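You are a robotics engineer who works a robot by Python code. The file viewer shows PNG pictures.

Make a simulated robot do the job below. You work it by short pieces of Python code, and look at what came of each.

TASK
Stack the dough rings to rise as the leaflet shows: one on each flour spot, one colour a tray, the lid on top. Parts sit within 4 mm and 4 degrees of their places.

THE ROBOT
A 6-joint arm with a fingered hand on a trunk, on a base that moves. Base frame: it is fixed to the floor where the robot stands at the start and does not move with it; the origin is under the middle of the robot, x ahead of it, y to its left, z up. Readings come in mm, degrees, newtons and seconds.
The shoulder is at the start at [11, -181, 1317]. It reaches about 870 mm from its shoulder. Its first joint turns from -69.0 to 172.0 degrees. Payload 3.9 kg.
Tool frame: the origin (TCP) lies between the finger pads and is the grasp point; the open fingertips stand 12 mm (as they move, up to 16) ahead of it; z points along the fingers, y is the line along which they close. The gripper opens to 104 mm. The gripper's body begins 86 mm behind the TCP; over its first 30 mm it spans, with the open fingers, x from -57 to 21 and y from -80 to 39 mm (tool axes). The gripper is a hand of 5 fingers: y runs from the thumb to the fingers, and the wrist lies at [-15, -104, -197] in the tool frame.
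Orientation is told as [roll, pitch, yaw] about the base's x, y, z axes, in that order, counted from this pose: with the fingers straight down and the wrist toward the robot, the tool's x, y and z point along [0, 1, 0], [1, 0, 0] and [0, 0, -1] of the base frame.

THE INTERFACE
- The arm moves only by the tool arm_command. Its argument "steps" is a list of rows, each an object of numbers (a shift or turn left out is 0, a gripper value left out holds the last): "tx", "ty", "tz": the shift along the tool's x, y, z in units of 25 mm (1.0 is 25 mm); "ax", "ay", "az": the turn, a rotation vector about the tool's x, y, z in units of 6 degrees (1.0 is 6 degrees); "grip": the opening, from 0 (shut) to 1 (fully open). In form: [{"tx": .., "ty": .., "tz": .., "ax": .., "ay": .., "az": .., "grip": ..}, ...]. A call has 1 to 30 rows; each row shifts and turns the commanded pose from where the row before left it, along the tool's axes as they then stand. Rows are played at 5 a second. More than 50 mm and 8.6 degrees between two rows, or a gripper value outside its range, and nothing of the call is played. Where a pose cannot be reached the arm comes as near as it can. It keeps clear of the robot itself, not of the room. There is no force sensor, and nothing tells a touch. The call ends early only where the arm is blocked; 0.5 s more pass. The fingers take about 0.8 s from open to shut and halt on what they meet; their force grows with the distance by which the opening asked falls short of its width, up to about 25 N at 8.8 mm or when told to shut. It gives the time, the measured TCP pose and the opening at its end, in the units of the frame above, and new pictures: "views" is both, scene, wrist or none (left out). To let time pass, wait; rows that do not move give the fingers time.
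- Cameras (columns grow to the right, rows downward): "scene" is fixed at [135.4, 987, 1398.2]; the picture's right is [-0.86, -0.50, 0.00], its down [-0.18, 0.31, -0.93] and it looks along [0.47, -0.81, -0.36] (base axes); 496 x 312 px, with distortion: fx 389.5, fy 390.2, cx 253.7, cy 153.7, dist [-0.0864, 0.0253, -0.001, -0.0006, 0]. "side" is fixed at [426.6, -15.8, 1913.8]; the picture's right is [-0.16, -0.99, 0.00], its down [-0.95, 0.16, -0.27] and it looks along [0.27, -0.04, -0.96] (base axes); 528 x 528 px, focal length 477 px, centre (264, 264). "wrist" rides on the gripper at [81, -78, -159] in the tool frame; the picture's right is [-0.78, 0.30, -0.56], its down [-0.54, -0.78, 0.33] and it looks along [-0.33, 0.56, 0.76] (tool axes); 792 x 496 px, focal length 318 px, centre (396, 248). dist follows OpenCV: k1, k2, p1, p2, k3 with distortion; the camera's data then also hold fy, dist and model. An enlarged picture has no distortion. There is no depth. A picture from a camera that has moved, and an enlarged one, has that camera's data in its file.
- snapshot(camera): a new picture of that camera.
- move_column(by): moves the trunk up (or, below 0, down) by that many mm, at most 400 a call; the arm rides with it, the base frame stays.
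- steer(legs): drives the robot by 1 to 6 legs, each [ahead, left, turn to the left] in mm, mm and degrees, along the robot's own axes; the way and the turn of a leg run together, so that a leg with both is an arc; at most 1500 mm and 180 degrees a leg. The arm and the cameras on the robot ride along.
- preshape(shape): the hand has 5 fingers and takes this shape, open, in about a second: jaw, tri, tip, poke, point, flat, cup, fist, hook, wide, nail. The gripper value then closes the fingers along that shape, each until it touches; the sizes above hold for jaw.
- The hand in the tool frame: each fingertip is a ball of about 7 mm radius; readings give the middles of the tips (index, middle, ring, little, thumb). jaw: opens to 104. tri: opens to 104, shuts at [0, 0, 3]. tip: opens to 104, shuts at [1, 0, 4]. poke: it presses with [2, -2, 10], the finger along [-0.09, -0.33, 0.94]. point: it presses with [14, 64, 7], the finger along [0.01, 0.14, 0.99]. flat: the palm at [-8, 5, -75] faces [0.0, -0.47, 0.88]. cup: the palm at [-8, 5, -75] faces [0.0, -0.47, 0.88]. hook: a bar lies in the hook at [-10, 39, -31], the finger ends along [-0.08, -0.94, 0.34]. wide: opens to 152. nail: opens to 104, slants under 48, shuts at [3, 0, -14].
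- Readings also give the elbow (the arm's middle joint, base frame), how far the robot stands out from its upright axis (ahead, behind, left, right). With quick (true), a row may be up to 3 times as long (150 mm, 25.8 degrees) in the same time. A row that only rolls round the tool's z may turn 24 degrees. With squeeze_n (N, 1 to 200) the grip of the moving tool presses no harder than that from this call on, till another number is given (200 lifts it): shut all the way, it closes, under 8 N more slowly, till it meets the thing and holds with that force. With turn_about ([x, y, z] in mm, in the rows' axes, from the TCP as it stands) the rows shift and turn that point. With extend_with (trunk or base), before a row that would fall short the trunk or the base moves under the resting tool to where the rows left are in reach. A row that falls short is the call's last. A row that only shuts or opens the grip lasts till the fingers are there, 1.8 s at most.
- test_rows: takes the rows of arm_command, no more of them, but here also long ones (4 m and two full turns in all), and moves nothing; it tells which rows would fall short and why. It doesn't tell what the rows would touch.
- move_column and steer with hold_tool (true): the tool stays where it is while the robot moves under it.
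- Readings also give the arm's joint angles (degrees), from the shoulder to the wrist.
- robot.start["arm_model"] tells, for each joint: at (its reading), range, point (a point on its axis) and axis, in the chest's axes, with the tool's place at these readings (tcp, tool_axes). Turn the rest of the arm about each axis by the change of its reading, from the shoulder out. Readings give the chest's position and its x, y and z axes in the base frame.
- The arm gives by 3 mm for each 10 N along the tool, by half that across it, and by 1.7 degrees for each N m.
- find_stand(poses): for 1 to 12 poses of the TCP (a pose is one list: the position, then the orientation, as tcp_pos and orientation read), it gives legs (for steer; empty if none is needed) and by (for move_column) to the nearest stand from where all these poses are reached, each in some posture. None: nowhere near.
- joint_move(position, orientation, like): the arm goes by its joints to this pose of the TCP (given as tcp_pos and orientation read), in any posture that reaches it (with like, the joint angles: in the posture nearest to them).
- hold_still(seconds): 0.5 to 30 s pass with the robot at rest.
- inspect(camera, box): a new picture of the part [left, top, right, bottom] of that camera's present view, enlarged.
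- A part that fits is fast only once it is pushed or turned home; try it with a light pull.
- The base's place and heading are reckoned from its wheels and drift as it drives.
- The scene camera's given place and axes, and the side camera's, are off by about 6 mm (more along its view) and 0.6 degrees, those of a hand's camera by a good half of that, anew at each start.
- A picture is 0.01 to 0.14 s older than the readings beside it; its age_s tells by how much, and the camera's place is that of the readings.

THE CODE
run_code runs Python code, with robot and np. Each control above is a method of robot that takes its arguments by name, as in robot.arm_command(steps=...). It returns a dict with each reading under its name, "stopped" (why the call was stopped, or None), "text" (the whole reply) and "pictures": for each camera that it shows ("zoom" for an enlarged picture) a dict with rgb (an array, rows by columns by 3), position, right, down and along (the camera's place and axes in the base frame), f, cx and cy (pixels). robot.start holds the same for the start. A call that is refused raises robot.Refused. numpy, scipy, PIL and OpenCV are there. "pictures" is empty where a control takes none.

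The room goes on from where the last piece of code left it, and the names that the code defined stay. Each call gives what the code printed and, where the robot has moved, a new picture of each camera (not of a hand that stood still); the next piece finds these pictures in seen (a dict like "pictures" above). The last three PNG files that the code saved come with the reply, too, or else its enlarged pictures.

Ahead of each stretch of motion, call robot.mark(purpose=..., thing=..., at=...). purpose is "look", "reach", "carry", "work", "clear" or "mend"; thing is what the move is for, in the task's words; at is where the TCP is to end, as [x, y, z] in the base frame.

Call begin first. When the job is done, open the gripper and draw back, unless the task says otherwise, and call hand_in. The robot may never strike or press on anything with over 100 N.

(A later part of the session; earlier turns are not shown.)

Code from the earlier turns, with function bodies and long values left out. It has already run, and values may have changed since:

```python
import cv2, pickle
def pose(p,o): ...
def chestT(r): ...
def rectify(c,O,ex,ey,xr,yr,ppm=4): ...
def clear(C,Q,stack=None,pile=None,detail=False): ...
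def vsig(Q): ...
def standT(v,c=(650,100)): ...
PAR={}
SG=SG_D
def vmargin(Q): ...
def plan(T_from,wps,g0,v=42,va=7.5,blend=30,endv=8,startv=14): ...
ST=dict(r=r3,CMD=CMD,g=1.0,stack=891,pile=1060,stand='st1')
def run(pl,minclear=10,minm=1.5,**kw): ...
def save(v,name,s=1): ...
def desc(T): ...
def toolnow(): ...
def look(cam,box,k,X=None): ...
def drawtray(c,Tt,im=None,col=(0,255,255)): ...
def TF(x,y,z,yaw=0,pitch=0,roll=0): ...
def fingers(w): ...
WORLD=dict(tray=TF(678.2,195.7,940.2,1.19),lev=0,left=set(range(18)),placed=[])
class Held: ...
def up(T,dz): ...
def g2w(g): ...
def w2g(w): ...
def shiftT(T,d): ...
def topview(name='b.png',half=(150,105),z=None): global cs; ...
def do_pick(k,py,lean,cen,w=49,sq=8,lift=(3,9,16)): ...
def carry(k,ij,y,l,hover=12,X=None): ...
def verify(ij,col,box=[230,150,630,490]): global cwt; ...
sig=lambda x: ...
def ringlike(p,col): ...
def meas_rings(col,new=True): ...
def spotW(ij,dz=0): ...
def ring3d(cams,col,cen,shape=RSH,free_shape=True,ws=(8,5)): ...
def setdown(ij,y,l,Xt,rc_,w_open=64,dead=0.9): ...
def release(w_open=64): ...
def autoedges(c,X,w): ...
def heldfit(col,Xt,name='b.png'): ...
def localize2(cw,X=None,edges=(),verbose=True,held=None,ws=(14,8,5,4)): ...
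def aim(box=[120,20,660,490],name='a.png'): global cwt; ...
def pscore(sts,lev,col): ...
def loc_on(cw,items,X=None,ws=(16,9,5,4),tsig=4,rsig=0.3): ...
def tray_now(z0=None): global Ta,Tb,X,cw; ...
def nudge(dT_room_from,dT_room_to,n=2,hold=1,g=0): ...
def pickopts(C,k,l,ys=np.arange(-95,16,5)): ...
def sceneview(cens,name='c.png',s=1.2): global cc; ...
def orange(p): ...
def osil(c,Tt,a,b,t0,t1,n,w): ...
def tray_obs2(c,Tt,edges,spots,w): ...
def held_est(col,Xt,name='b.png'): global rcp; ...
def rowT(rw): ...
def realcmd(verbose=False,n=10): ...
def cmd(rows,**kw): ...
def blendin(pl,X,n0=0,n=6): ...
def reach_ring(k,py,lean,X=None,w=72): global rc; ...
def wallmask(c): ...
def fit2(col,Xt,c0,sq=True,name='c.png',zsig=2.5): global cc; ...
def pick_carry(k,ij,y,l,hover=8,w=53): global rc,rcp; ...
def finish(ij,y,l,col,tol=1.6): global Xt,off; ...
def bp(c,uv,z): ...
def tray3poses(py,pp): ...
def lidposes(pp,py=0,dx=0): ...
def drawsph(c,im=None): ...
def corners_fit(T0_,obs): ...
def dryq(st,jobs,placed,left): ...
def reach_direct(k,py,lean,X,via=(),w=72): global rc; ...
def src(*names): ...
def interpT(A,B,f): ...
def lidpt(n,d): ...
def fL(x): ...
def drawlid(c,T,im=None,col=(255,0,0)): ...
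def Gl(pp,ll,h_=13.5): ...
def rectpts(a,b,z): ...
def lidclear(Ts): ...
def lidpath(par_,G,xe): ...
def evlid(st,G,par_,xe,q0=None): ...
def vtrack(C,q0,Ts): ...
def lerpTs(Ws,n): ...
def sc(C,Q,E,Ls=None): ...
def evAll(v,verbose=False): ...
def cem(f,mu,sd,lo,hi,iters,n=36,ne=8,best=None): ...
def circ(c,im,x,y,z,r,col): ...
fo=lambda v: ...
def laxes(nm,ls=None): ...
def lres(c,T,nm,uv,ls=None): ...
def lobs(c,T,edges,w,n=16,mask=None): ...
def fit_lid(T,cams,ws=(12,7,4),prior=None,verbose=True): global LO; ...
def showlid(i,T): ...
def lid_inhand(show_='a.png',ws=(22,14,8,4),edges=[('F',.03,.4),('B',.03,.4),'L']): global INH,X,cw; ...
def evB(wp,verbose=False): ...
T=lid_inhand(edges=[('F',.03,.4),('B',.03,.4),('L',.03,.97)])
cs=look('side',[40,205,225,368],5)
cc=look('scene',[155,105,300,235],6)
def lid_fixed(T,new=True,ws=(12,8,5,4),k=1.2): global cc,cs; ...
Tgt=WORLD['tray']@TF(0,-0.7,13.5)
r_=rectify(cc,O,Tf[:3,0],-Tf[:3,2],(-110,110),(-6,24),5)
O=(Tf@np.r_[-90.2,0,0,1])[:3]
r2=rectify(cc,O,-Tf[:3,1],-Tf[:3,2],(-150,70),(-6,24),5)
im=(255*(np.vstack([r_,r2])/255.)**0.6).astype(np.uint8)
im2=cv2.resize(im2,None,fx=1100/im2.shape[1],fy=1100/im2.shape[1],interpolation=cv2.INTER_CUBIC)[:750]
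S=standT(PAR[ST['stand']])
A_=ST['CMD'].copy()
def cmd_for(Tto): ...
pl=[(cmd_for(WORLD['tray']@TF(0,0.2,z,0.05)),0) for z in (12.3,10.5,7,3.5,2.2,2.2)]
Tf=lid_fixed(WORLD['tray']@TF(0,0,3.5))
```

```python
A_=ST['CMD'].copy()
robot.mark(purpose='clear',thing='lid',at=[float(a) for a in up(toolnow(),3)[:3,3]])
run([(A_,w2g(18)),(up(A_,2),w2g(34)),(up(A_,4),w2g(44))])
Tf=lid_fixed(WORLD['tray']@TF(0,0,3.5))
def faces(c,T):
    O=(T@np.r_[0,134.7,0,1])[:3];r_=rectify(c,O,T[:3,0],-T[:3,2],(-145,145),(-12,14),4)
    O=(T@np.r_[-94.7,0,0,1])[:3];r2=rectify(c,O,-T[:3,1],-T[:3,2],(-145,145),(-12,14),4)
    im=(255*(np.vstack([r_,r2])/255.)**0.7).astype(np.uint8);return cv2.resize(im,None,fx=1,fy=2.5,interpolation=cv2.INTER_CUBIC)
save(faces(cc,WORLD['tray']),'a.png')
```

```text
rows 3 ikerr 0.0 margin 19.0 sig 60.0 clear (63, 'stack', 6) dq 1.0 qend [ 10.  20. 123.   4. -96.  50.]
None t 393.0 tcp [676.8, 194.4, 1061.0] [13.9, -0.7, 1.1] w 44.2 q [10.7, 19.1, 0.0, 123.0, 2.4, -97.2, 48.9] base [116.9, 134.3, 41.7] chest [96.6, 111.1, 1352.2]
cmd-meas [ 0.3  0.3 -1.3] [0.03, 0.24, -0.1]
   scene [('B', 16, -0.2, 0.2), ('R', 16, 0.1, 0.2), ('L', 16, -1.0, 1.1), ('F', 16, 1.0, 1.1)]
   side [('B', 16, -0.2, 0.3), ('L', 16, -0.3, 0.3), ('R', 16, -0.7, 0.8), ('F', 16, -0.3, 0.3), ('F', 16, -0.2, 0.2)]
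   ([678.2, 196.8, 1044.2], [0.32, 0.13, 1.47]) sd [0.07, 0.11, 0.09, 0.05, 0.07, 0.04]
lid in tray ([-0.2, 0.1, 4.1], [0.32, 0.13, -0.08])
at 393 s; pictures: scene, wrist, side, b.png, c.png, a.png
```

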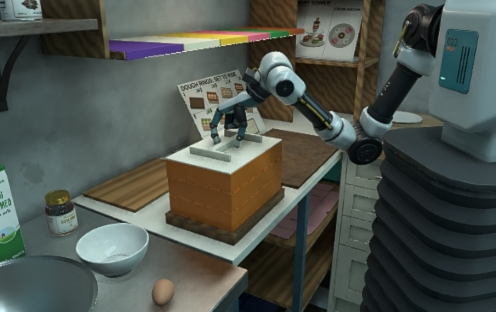

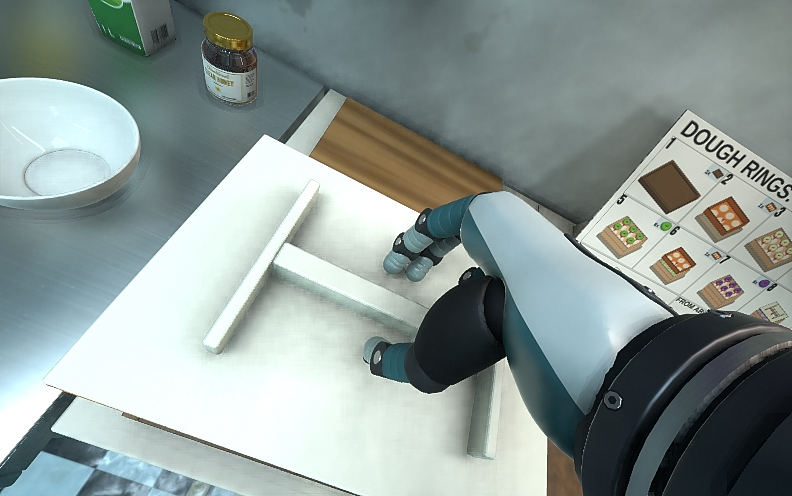

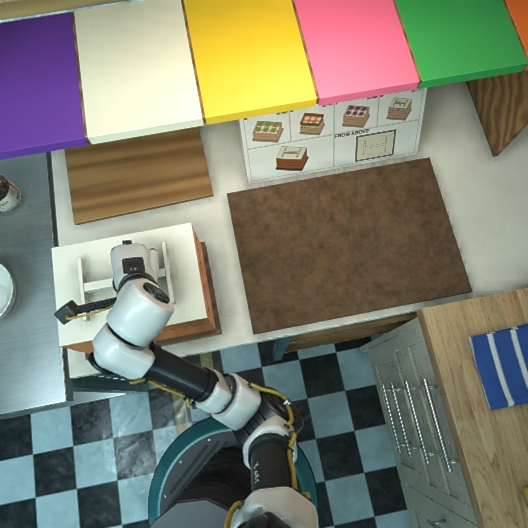

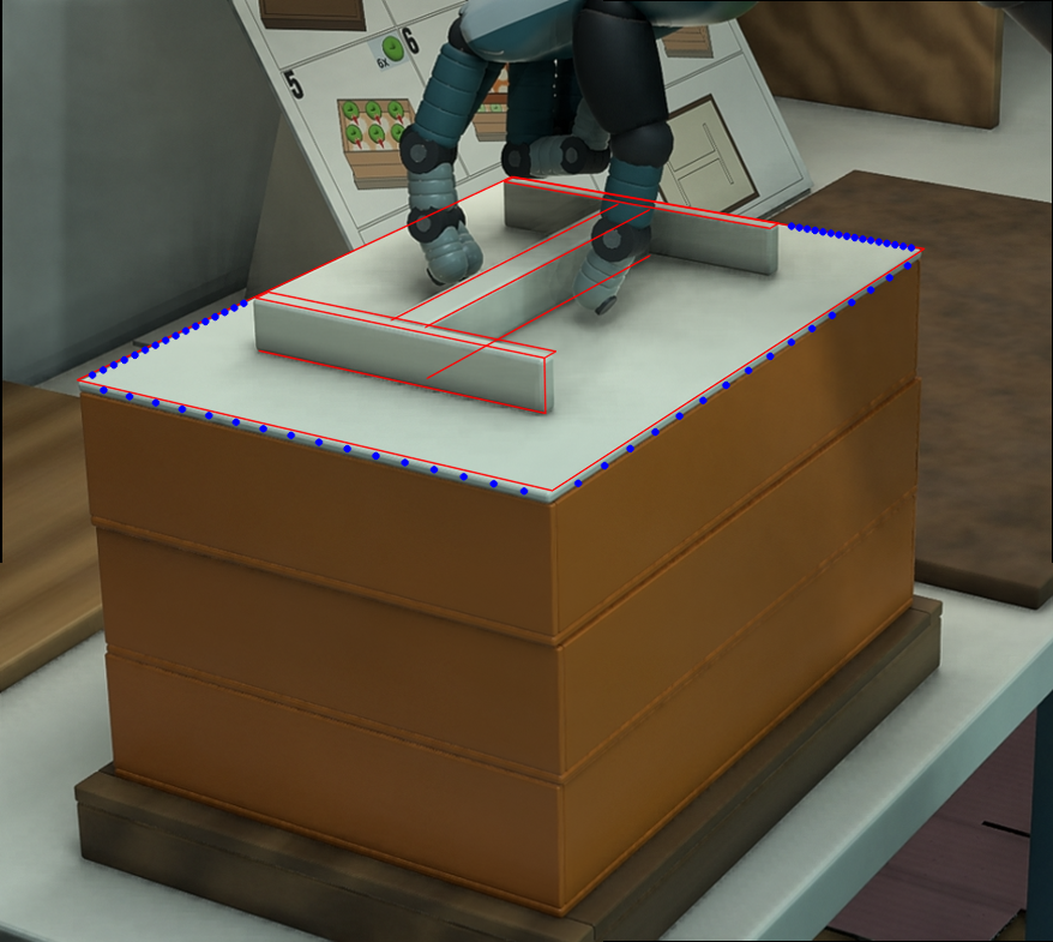

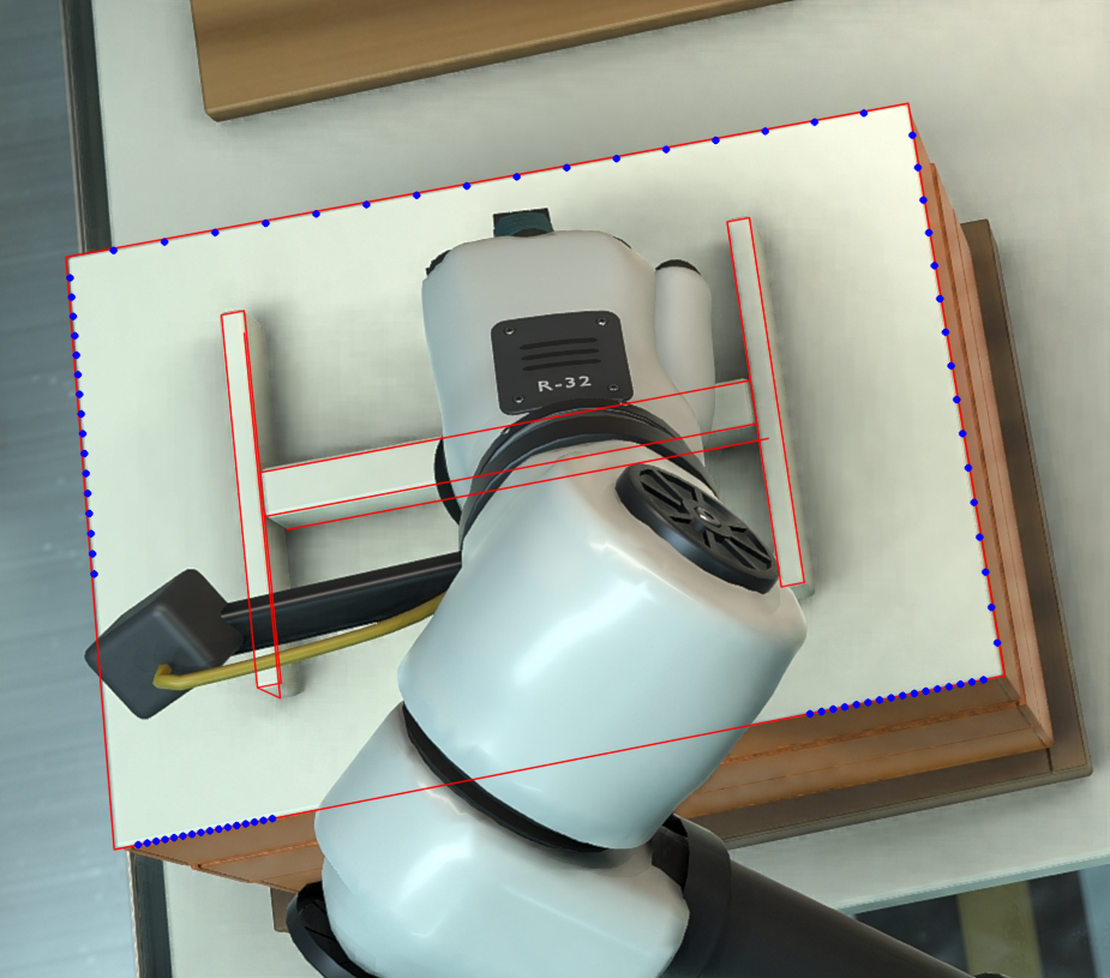

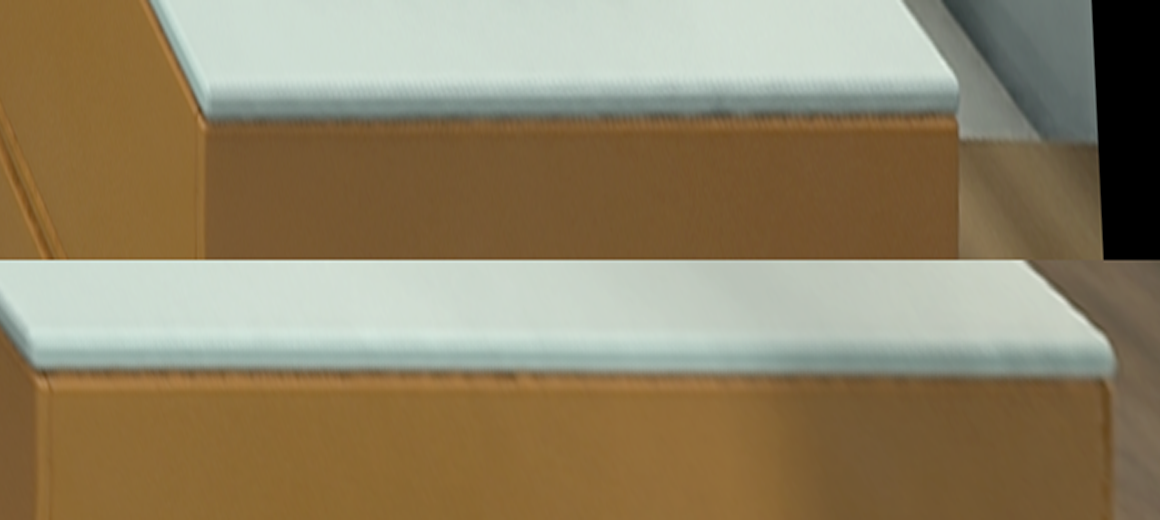

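```python
ST['stack']=1064
X=toolnow();C=standT(PAR['st11'])@chestT(ST['r']);q0=np.array(ST['r']['joint angles']);res=[]
for p in [(700,-40,1130),(740,-40,1120),(720,-20,1140),(680,-30,1140),(740,0,1150)]:
  for o in [(14,-1,1),(14,-10,-15),(10,-15,-25),(5,-15,-30),(14,-20,-15)]:
    Te=pose(p,o);Tm=interpT(X,Te,0.15);Tm[:3,3]=X[:3,3]+[2,-8,58]
    pl=plan(X,[(up(X,26),w2g(50),20),(Tm,w2g(60)),(Te,1.0)],ST['g'],v=38,blend=[10,25]);D=[p_[0] for p_ in pl]
    Q,E=vtrack(C,q0,D)
    if E.max()>0.5:continue
    c=clear(C,Q,1064,883);m=vmargin(Q).min();sg=(vsig(Q)*SG).min();dq=np.abs(Q-q0).max()
    fz=min((fingers(g2w(g))[0]@T_[:3,:3].T+T_[:3,3])[:,2].min() for T_,g in pl[3:])
    res.append((round(min(m,c.min()/1.5,(sg-10)/1.5),1),p,o,round(m),round(sg),round(c.min()),round(dq),round(fz),len(pl),pl))
res.sort(key=lambda r:-r[0])
for r_ in res[:10]:print(r_[:-1])
```

```text
at 393 s; pictures: none, as the robot has not moved
```

```python
print(Q.round(),E.round(1))
for dv,o in [((0,0,70),(14,-1,1)),((0,0,90),(14,-6,1)),((-10,10,100),(14,-12,1)),((0,30,110),(14,-10,1)),((-20,0,90),(14,-10,1))]:
    Te=pose(X[:3,3]+dv,o)
    pl=plan(X,[(up(X,26),w2g(50),20),(Te,1.0)],ST['g'],v=34,blend=10);D=[p_[0] for p_ in pl];Q,E=vtrack(C,q0,D)
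    print(dv,o,E.max().round(1),vmargin(Q).min().round(),(vsig(Q)*SG).min().round(),clear(C,Q,1064,883).min().round(),Q[-1].round(),len(pl))
```

```text
[[  12.   21.    0.  124.    4.  -99.   50.]
 [  14.   21.    0.  125.    4. -102.   50.]
 [  15.   23.    0.  128.    3. -104.   51.]
 [   9.   34.    0.  131.    8. -101.   60.]
 [  -2.   54.    0.  133.   16.  -91.   79.]
 [  -3.   54.    0.  135.   17.  -93.   79.]
 [  -4.   54.    0.  136.   19.  -94.   80.]
 [  -5.   54.    0.  138.   22.  -97.   81.]
 [  -6.   54.    0.  139.   24. -100.   82.]
 [  -7.   54.    0.  141.   25. -103.   83.]] [  0.    0.    0.    0.    0.   46.2  95.2 136.6 166.7 184. ]
(0, 0, 70) (14, -1, 1) 0.0 6.0 48.0 61.0 [  20.   22.    0.  127.    7. -109.   49.] 4
(0, 0, 90) (14, -6, 1) 0.0 7.0 47.0 59.0 [  20.   20.    0.  129.    1. -108.   46.] 5
(-10, 10, 100) (14, -12, 1) 0.0 10.0 52.0 61.0 [  20.   11.    0.  131.  -10. -105.   38.] 5
(0, 30, 110) (14, -10, 1) 0.0 8.0 55.0 59.0 [  26.    8.    0.  126.  -12. -107.   36.] 6
(-20, 0, 90) (14, -10, 1) 0.0 9.0 47.0 60.0 [  17.   14.    0.  133.   -7. -106.   41.] 5
at 393 s; pictures: none, as the robot has not moved
```

```python
Te=pose(X[:3,3]+[-15,12,118],(14,-15,1))
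pl=plan(X,[(up(X,26),w2g(50),20),(Te,1.0)],ST['g'],v=34,blend=10);D=[p_[0] for p_ in pl];Q,E=vtrack(C,q0,D)
print(E.max().round(1),vmargin(Q).min().round(),(vsig(Q)*SG).min().round(),clear(C,Q,1064,883).min().round(),Q[-1].round(),len(pl));assert E.max()<0.5 and vmargin(Q).min()>5
robot.mark(purpose='clear',thing='lid',at=[float(a) for a in Te[:3,3]])
run(blendin(pl,X,2))
cs=look('side',[40,205,225,368],5);cc=look('scene',[150,85,300,245],6)
Tf=fit_lid(Tf,[(cc,[('B',.02,.33),('R',.02,.3),'L','F']),(cs,[('B',.02,.2),('B',.7,.98),('L',.6,.97),'R',('F',.8,.98)])],ws=(5,4))
print('lid in tray',desc(np.linalg.inv(WORLD['tray'])@Tf));print('lid to base',Tf[:2,3]-[678.09,195.98])
save(cc['rgb'],'a.png',1.2)
s0=robot.start['pictures'];now={k:robot.snapshot(camera=k)['pictures'][k]['rgb'] for k in ('scene','side')}
save(np.vstack([s0['scene']['rgb'],now['scene']]),'b.png',1.8);save(np.hstack([s0['side']['rgb'],now['side']]),'c.png',1.3)
```

```text
0.0 10.0 52.0 59.0 [  22.    8.    0.  133.  -15. -105.   34.] 6
rows 6 ikerr 0.0 margin 10.0 sig 52.0 clear (59, 'stack', 6) dq 6.0 qend [  22.    8.  133.  -15. -105.   34.]
None t 394.7 tcp [662.3, 205.8, 1180.6] [14.2, -15.1, 1.0] w 101.7 q [22.4, 7.2, 0.0, 132.6, -15.5, -104.8, 33.0] base [116.9, 134.3, 41.7] chest [95.7, 111.6, 1351.4]
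cmd-meas [-0.5  0.5 -1.6] [0.14, -0.15, -0.15]
   scene [('B', 16, -0.2, 0.2), ('R', 16, 0.0, 0.1), ('L', 16, -0.6, 0.7), ('F', 16, 0.4, 0.4)]
   side [('B', 15, 0.0, 0.3), ('B', 16, -0.1, 0.1), ('L', 16, -0.4, 0.3), ('R', 16, -1.2, 1.2), ('F', 16, -0.3, 0.3)]
   ([677.9, 196.6, 1044.3], [0.3, -0.04, 1.57]) sd [0.09, 0.12, 0.08, 0.04, 0.06, 0.04]
lid in tray ([-0.5, -0.1, 4.2], [0.3, -0.04, 0.02])
lid to base [-0.2  0.6]
at 395 s; pictures: scene, wrist, side, a.png, b.png, c.png
```

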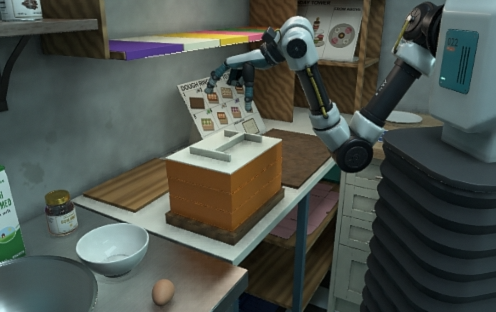

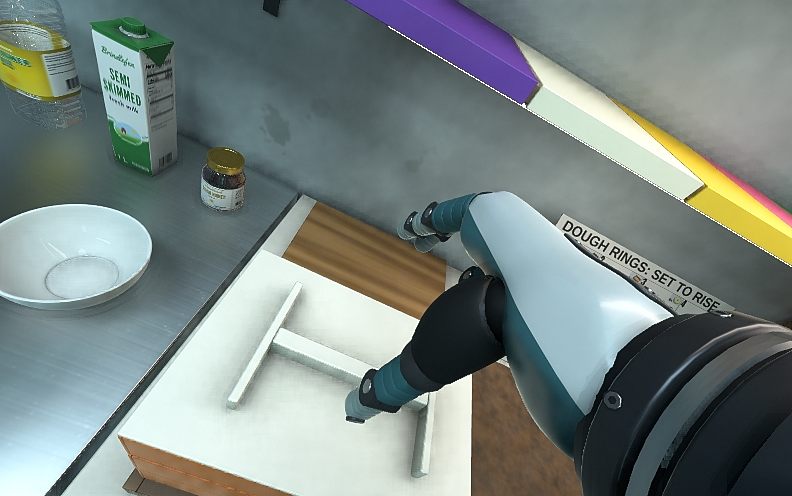

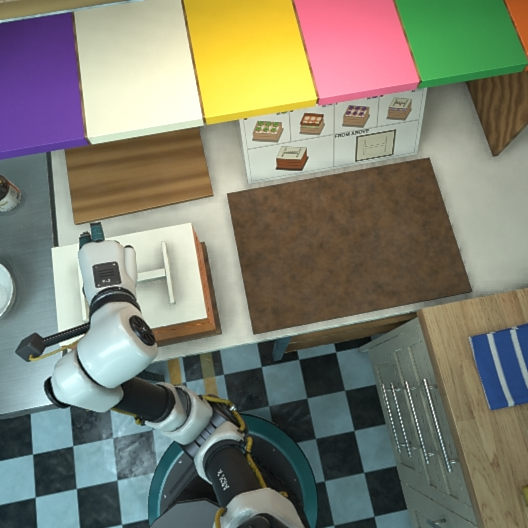

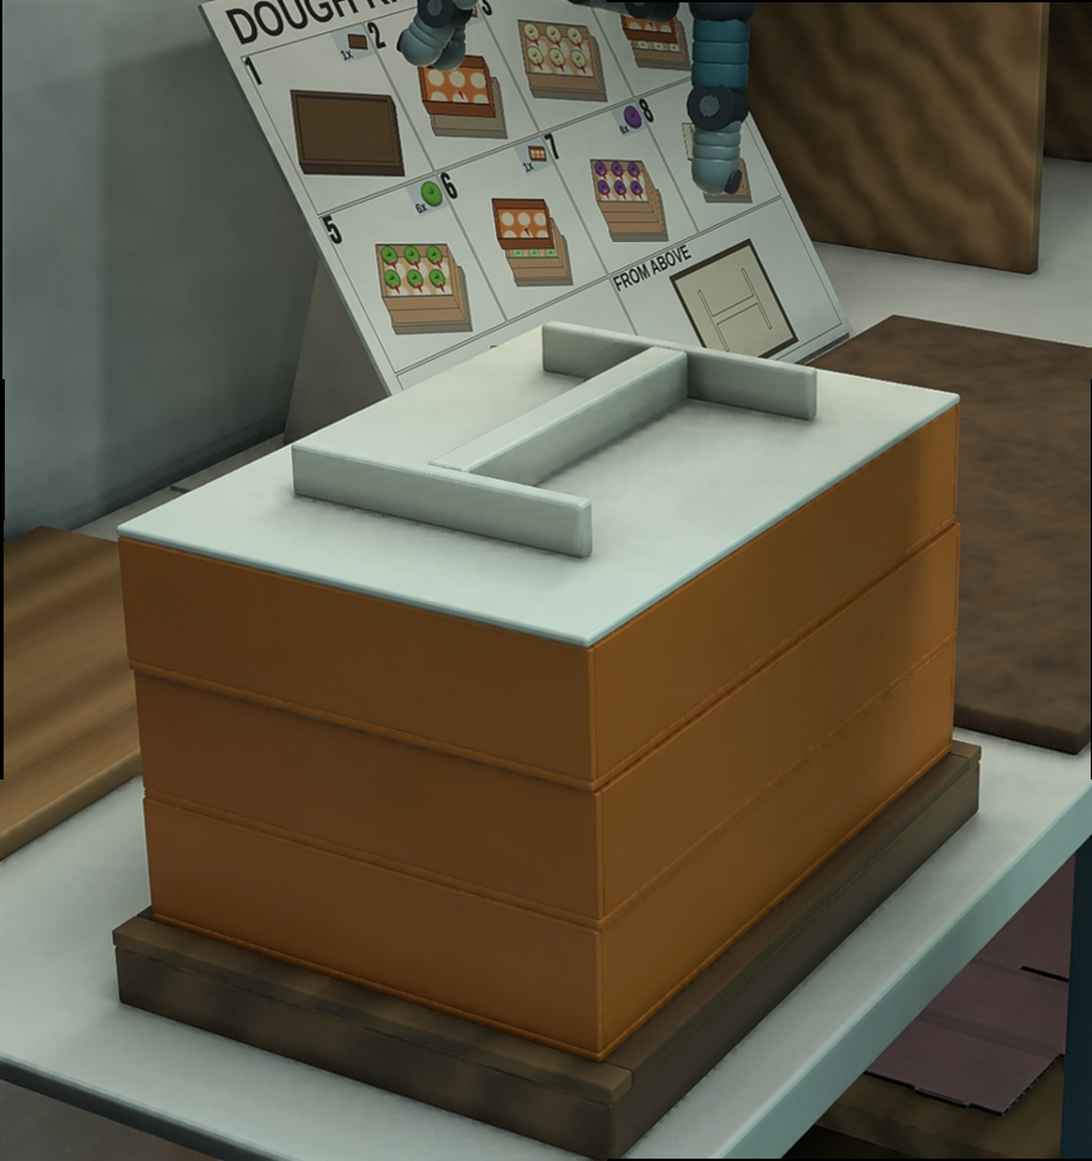

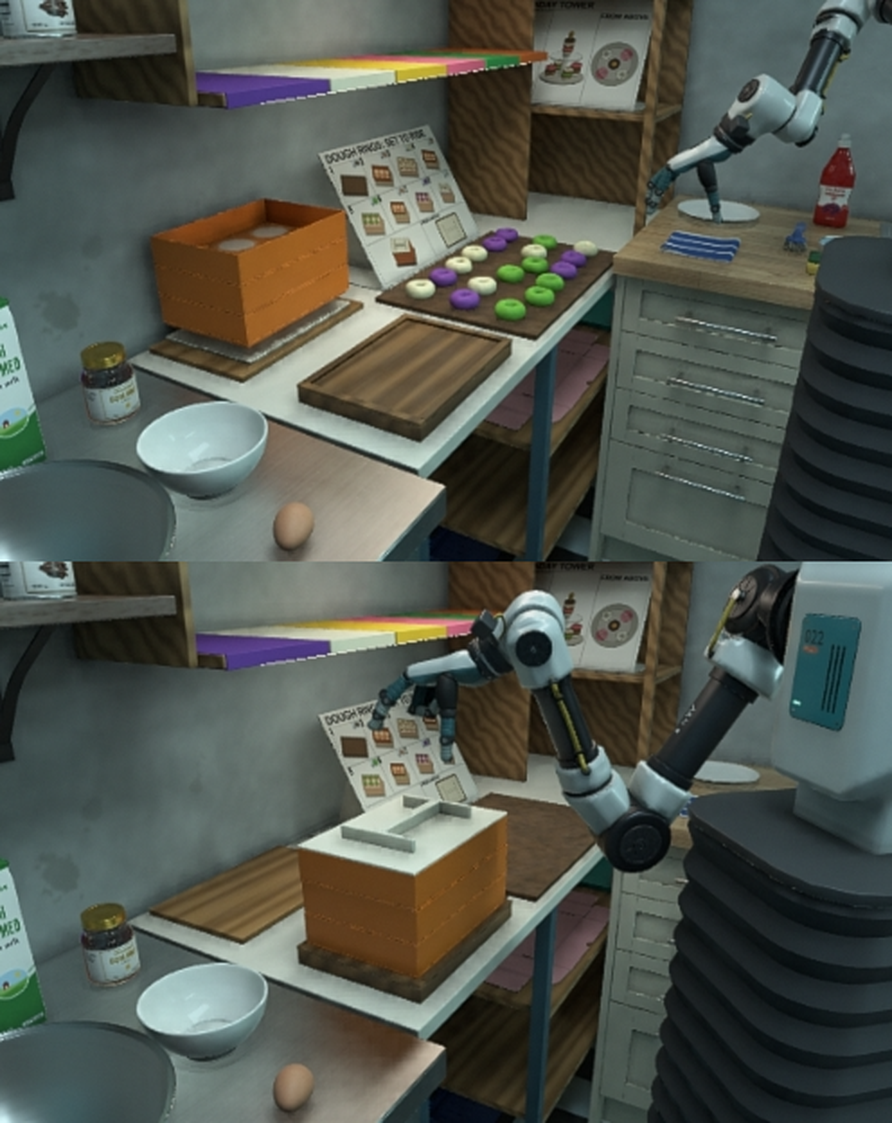

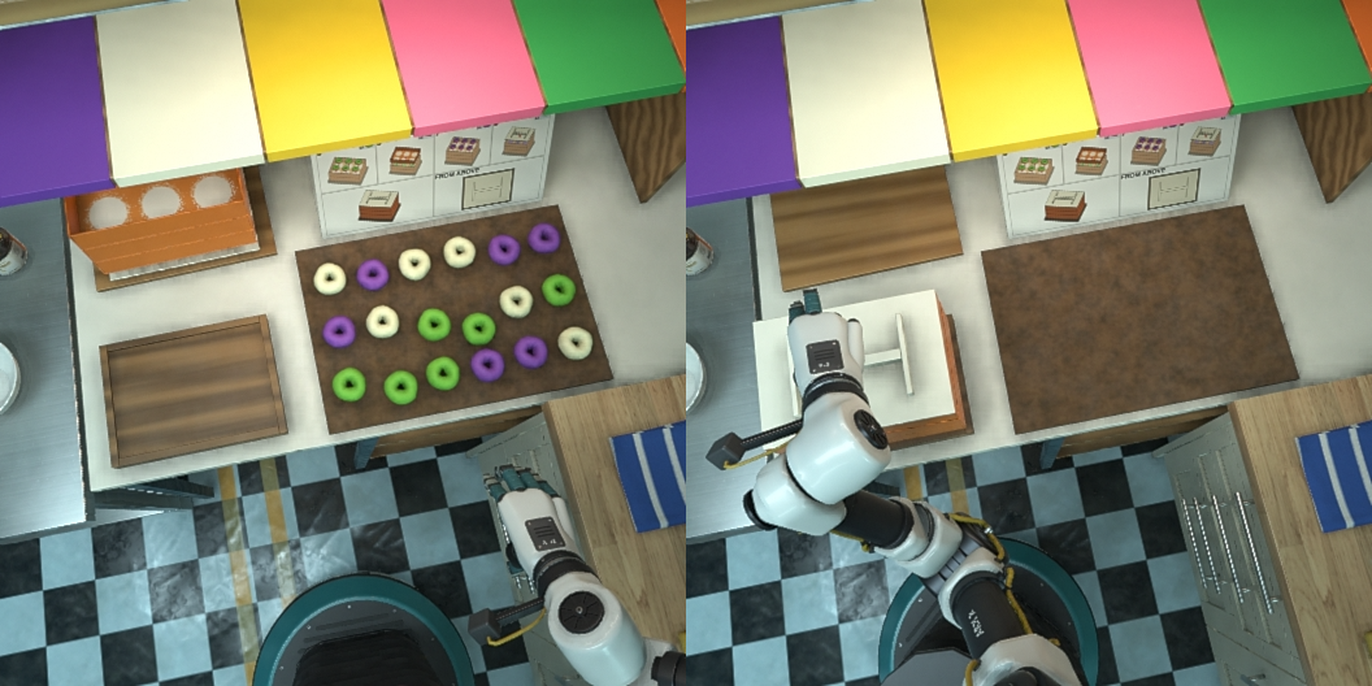

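Request:
hand_in()

```text
Handed in.
```

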